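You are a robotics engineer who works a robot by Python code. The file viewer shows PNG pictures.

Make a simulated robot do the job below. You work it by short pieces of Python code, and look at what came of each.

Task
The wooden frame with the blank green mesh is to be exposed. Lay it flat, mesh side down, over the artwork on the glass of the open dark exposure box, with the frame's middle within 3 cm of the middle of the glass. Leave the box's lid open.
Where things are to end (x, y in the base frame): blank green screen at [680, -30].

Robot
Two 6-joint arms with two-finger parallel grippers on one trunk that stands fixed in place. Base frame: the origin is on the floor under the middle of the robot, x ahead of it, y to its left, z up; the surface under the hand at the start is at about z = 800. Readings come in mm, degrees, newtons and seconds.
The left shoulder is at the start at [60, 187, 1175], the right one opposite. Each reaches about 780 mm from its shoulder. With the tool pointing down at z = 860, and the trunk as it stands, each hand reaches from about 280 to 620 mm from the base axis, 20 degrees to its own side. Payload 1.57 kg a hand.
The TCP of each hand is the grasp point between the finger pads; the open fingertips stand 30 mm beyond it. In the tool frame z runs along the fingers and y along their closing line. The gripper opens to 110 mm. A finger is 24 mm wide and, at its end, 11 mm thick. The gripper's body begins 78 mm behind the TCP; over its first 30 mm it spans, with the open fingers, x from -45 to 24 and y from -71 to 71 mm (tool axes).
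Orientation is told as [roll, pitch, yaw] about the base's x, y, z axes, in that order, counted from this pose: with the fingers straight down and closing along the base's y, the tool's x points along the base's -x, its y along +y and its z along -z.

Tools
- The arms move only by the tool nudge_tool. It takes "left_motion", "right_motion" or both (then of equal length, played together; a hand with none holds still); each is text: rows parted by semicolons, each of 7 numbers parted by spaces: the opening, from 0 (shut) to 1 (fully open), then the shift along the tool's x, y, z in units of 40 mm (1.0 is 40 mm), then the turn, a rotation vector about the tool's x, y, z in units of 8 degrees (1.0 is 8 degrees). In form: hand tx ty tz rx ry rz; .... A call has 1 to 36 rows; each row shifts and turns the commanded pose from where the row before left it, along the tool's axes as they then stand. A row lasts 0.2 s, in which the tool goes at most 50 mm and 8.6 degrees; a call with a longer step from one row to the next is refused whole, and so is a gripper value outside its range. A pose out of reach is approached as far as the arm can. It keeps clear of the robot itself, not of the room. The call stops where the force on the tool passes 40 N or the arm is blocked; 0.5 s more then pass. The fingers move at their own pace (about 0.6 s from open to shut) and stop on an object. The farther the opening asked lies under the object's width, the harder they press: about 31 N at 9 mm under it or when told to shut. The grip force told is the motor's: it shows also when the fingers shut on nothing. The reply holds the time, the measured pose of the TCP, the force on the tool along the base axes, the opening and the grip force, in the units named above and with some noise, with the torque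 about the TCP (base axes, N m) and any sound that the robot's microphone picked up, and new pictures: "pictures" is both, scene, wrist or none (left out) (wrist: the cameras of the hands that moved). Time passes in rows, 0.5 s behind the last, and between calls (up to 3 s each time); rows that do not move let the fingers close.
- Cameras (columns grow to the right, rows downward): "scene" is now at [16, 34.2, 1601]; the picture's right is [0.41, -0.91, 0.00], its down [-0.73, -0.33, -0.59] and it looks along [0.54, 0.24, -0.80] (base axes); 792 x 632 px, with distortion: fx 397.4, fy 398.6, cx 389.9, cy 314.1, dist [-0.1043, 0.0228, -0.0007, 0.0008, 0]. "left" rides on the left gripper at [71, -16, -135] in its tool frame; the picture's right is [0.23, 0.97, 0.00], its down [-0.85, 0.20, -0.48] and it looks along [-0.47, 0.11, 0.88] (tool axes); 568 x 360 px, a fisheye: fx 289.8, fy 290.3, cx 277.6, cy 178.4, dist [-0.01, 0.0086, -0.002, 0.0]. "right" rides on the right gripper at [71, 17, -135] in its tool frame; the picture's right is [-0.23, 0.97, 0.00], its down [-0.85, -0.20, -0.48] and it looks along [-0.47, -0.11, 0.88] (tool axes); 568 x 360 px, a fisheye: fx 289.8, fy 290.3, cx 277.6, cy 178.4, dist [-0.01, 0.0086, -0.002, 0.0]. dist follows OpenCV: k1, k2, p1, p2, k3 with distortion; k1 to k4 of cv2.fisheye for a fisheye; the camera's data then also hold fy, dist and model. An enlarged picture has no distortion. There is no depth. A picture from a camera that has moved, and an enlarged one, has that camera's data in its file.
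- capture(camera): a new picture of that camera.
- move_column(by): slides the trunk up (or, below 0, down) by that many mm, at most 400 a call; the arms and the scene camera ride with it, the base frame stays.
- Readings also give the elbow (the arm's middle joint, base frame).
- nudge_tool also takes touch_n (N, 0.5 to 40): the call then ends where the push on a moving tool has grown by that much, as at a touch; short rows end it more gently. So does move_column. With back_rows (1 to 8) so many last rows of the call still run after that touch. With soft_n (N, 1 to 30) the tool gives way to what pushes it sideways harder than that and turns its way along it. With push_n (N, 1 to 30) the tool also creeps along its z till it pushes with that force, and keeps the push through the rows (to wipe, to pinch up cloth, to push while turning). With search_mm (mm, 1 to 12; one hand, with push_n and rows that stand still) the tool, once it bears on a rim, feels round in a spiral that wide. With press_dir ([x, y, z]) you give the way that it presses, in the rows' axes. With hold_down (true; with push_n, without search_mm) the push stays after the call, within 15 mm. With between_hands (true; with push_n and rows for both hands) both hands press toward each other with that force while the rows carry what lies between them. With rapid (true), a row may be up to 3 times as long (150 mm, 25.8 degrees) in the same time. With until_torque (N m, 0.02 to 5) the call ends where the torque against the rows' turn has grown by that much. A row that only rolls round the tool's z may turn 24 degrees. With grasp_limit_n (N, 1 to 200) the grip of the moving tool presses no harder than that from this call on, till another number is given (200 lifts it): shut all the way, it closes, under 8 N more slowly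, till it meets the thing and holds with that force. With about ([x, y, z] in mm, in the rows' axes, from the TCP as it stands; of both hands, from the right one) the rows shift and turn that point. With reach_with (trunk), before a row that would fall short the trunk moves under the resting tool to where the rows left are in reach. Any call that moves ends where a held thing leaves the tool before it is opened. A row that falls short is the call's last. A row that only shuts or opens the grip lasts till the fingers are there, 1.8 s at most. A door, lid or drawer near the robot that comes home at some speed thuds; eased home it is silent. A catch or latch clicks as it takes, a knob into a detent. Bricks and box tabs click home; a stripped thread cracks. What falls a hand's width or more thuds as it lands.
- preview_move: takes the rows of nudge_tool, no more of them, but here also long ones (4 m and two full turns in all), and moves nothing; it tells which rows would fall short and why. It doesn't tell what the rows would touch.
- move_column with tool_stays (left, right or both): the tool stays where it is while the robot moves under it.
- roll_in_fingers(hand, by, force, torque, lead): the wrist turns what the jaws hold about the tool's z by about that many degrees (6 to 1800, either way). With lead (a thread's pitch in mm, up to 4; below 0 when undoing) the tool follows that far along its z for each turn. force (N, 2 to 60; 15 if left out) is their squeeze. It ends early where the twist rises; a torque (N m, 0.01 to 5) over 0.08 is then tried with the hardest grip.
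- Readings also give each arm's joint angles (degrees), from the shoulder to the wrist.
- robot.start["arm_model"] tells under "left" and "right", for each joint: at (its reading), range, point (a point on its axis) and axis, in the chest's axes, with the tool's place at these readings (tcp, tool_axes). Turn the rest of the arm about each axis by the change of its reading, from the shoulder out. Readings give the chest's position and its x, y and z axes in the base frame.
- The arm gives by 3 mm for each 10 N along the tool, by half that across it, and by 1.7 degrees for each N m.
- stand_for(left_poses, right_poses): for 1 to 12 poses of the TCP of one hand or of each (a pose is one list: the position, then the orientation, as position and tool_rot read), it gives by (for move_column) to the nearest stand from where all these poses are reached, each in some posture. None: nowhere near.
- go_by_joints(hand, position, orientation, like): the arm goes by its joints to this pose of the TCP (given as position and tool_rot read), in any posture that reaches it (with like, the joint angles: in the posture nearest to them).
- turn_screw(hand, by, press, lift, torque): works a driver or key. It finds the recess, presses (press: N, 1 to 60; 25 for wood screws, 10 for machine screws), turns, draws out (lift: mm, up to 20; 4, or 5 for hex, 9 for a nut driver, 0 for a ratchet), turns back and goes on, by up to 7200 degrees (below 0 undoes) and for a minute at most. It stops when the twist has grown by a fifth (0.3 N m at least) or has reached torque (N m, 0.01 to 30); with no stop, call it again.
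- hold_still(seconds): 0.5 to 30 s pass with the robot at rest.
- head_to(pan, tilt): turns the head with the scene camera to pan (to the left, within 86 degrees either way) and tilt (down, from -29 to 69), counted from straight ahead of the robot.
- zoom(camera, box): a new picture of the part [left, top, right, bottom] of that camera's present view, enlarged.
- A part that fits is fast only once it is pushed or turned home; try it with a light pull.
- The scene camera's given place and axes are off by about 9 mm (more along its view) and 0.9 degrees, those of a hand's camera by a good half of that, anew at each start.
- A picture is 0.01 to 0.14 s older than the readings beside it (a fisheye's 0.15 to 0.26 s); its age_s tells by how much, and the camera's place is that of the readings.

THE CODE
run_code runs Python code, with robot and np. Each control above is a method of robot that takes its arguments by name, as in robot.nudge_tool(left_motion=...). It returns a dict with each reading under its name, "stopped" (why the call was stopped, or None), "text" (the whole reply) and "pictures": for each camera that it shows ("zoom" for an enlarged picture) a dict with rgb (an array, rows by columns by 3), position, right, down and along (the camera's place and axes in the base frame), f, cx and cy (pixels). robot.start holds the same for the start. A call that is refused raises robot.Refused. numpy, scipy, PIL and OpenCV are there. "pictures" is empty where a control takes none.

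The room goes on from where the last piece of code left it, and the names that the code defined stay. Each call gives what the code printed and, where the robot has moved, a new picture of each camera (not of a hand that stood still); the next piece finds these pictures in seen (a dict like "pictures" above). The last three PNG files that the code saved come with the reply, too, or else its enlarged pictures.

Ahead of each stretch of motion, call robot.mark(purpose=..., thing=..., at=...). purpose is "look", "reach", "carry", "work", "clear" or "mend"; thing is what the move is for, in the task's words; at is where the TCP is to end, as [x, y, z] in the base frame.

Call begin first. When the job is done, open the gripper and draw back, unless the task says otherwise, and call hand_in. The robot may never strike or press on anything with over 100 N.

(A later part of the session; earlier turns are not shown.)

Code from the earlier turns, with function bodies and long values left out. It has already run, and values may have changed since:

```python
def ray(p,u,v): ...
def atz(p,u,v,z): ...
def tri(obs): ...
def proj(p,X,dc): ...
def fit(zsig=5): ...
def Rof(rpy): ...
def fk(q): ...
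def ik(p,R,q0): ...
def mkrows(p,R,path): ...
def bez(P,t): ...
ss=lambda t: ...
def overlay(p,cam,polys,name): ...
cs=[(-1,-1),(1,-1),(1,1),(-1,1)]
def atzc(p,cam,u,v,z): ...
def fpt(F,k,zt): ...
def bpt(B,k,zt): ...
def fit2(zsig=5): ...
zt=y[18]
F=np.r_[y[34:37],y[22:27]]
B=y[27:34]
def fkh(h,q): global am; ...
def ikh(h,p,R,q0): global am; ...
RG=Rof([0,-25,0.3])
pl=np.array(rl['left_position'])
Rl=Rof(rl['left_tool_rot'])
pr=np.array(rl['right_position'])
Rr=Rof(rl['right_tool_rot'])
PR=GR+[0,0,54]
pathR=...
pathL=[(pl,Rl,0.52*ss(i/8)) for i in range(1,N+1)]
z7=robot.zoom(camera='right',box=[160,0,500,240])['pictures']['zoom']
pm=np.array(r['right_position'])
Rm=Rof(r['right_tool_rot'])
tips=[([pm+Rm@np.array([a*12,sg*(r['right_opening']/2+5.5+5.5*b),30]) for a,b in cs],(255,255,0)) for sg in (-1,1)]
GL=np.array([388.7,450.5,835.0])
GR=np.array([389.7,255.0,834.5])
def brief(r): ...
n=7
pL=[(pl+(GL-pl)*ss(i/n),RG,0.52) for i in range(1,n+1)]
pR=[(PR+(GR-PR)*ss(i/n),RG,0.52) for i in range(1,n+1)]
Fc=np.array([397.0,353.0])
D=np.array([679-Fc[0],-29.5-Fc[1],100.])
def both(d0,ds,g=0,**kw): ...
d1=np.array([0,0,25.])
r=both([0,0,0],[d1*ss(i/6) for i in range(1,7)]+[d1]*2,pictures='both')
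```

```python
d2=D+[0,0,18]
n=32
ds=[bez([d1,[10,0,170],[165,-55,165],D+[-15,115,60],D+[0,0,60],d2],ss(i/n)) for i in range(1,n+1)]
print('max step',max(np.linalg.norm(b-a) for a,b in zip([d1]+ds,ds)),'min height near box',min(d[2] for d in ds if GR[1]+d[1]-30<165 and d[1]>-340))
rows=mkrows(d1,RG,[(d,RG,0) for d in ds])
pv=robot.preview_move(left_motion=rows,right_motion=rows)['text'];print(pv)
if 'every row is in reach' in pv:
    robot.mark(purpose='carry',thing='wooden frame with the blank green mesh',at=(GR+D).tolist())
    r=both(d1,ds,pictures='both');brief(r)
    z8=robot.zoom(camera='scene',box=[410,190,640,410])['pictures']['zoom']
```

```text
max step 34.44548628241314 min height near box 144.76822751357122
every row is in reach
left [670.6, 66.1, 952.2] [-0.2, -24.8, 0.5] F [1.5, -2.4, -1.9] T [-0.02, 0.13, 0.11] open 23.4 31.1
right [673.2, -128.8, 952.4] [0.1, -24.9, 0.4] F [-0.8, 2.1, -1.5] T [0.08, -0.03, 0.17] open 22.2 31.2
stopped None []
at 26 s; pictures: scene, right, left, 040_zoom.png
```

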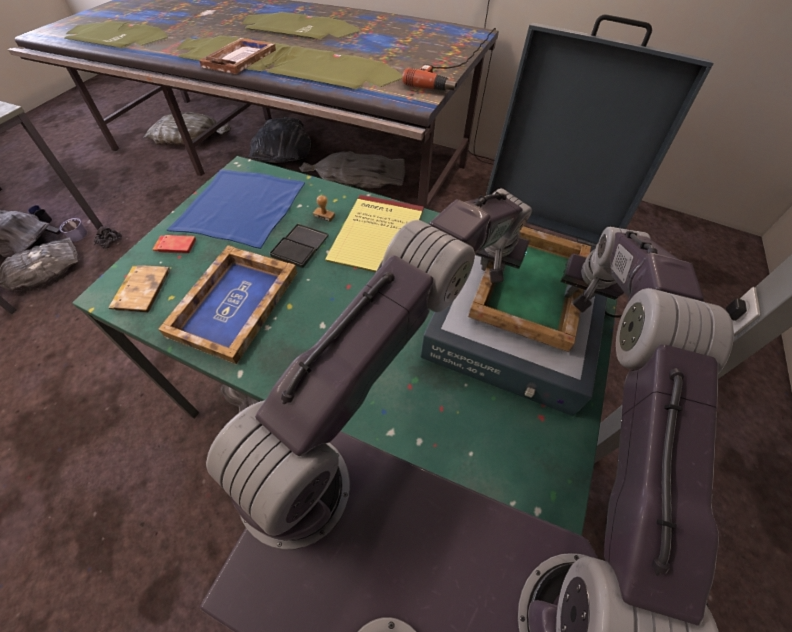

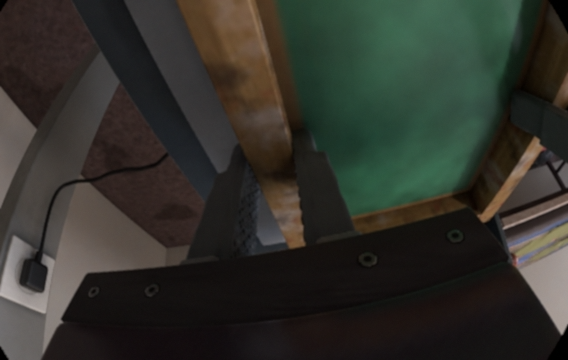

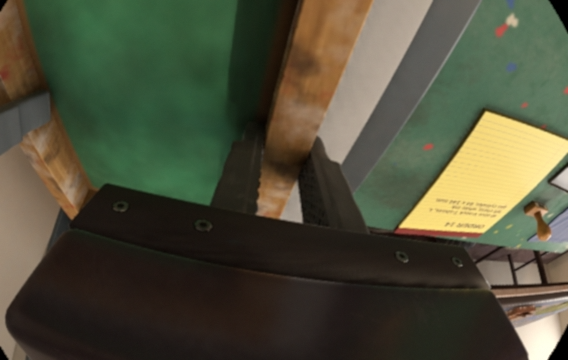

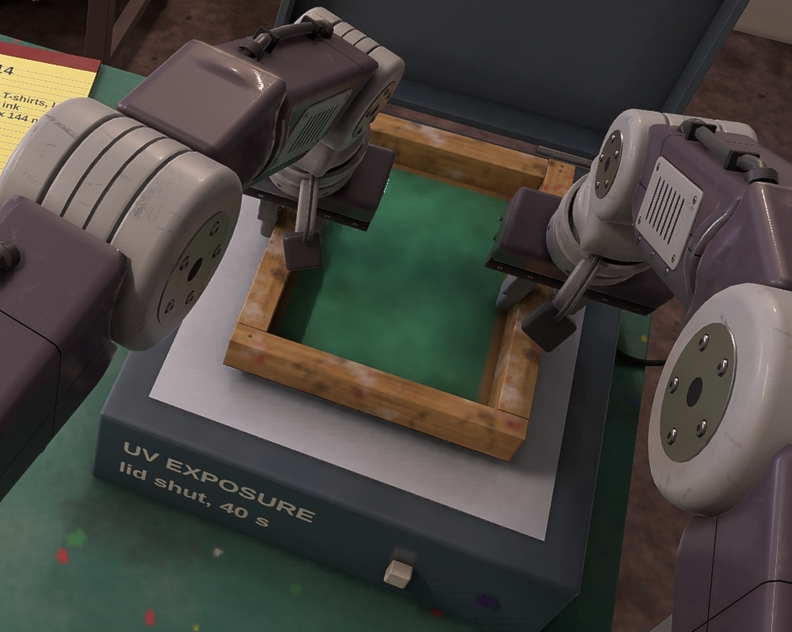

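```python
zf=zt+30+116.5
c1=atzc(z8,'scene',230,341,zf);c2=atzc(z8,'scene',526,437,zf);c3=atzc(z8,'scene',575,165,zf)
g1=atzc(z8,'scene',149,396,zt+99.6);g2=atzc(z8,'scene',544,540,zt+99.6)
print(c1,c2,c3,'frame middle',(c1+c3)/2,'glass near',g1,g2,'glass middle',B[:2])
if np.linalg.norm((c1+c3)/2-B[:2])<10:
    robot.mark(purpose='carry',thing='wooden frame with the blank green mesh',at=(GR+D).tolist())
    dz=np.cumsum([3,4,3,2,1.5,1.2,1.2,1.2,1.2,1.2,1.2,1.2,1.2])
    r=both(d2,[d2+[0,min(1.5,a/6),-a] for a in dz],touch_n=3,pictures='wrist');brief(r)
```

```text
[530.8  75.9] [ 536.  -141.8] [ 834.3 -137.1] frame middle [682.5 -30.6] glass near [489.9 120.8] [ 489.9 -179.2] glass middle [677.  -29.1]
left [669.6, 67.6, 935.4] [0.0, -25.1, 0.4] F [0.0, 0.5, -1.9] T [0.03, 0.19, 0.05] open 23.4 31.2
right [671.4, -126.4, 937.1] [0.1, -25.2, 0.2] F [-0.7, 0.4, -0.6] T [-0.02, -0.3, -0.03] open 22.2 30.7
stopped stopped in row 10 (left hand): the force on the tool changed by as much as was asked; the commanded pose now lies on the row's line, as far along as the tool got []
at 28 s; pictures: scene, right, left
```

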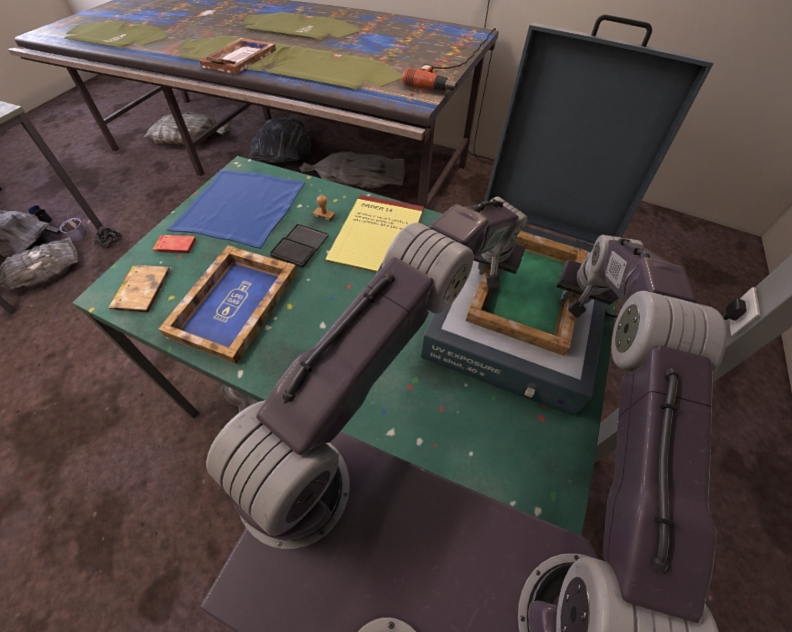

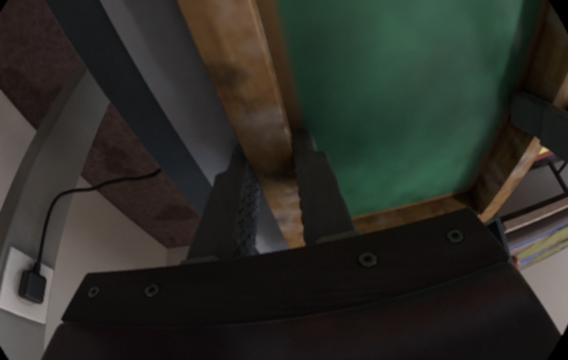

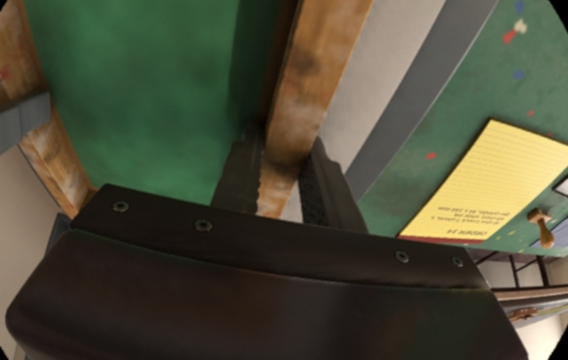

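```python
o=np.zeros(3);e=np.array([0,0,-0.6])
def away(side):
    E=np.array([-110,side*35,150.])
    return [(e,RG,0),(e,RG,0.42),(e,RG,0.42),(e,RG,0.42)]+[(bez([e,[0,0,70],[-30,0,120],E],ss(i/11)),RG,0.42+0.38*ss((i-4)/6)) for i in range(1,12)]
L_=mkrows(o,RG,away(1));R_=mkrows(o,RG,away(-1))
pv=robot.preview_move(left_motion=L_,right_motion=R_)['text'];print(pv)
if 'every row is in reach' in pv:
    robot.mark(purpose='clear',thing='wooden frame with the blank green mesh',at=(np.array(r['right_position'])+[-110,-35,150]).tolist())
    r=robot.nudge_tool(left_motion=L_,right_motion=R_,pictures='both');brief(r)
    z9=robot.zoom(camera='scene',box=[410,190,640,410])['pictures']['zoom']
```

```text
every row is in reach
left [558.8, 105.0, 1085.2] [-0.3, -25.2, 0.2] F [0.1, -1.1, -0.2] T [0.02, -0.03, -0.02] open 88.2 0.0
right [560.3, -161.1, 1087.2] [0.0, -24.7, 0.5] F [0.5, 0.3, 0.0] T [-0.03, -0.02, 0.02] open 88.1 0.0
stopped None []
at 33 s; pictures: scene, right, left, 046_zoom.png
```

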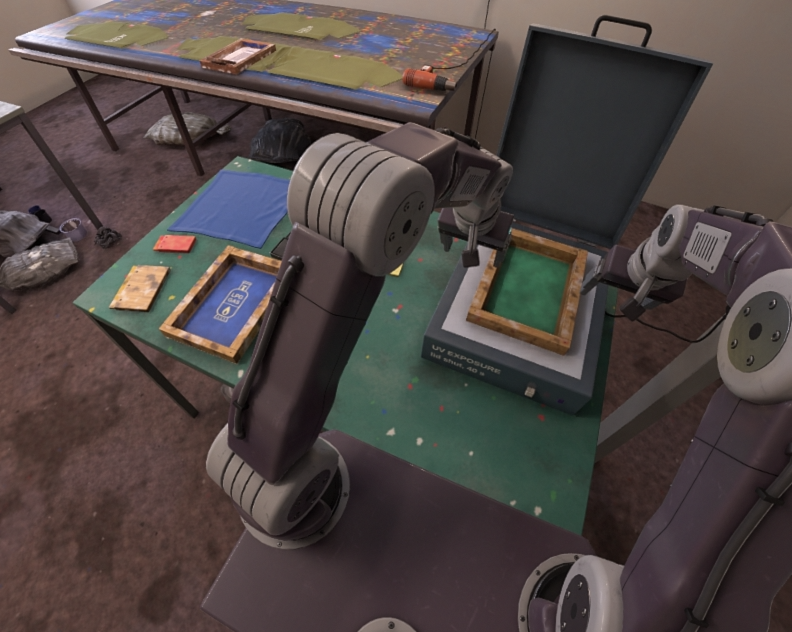

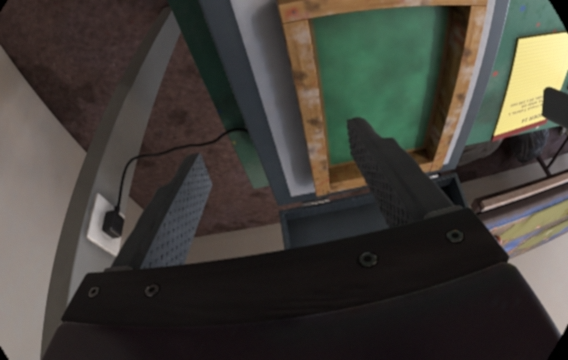

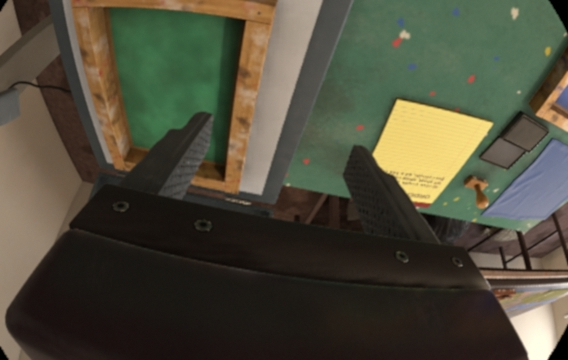

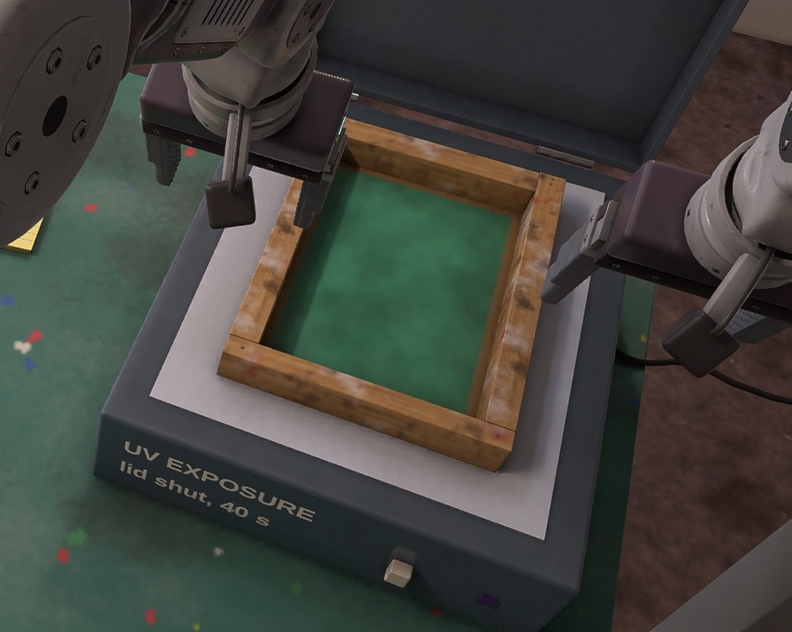

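```python
zg_=zt+99.6
f1=atzc(z9,'scene',223,350,zg_+30);f3=atzc(z9,'scene',566,178,zg_+30)
g1=atzc(z9,'scene',149,395,zg_);g3=atzc(z9,'scene',605,193,zg_)
print('frame',(f1+f3)/2,'glass',(g1+g3)/2,'off',np.linalg.norm((f1+f3-g1-g3)/2))
```

```text
frame [684.2 -28.4] glass [678.6 -28.6] off 5.629862159330591
at 33 s; pictures: none, as the robot has not moved
```

Request:
hand_in()

```text
Handed in.
```

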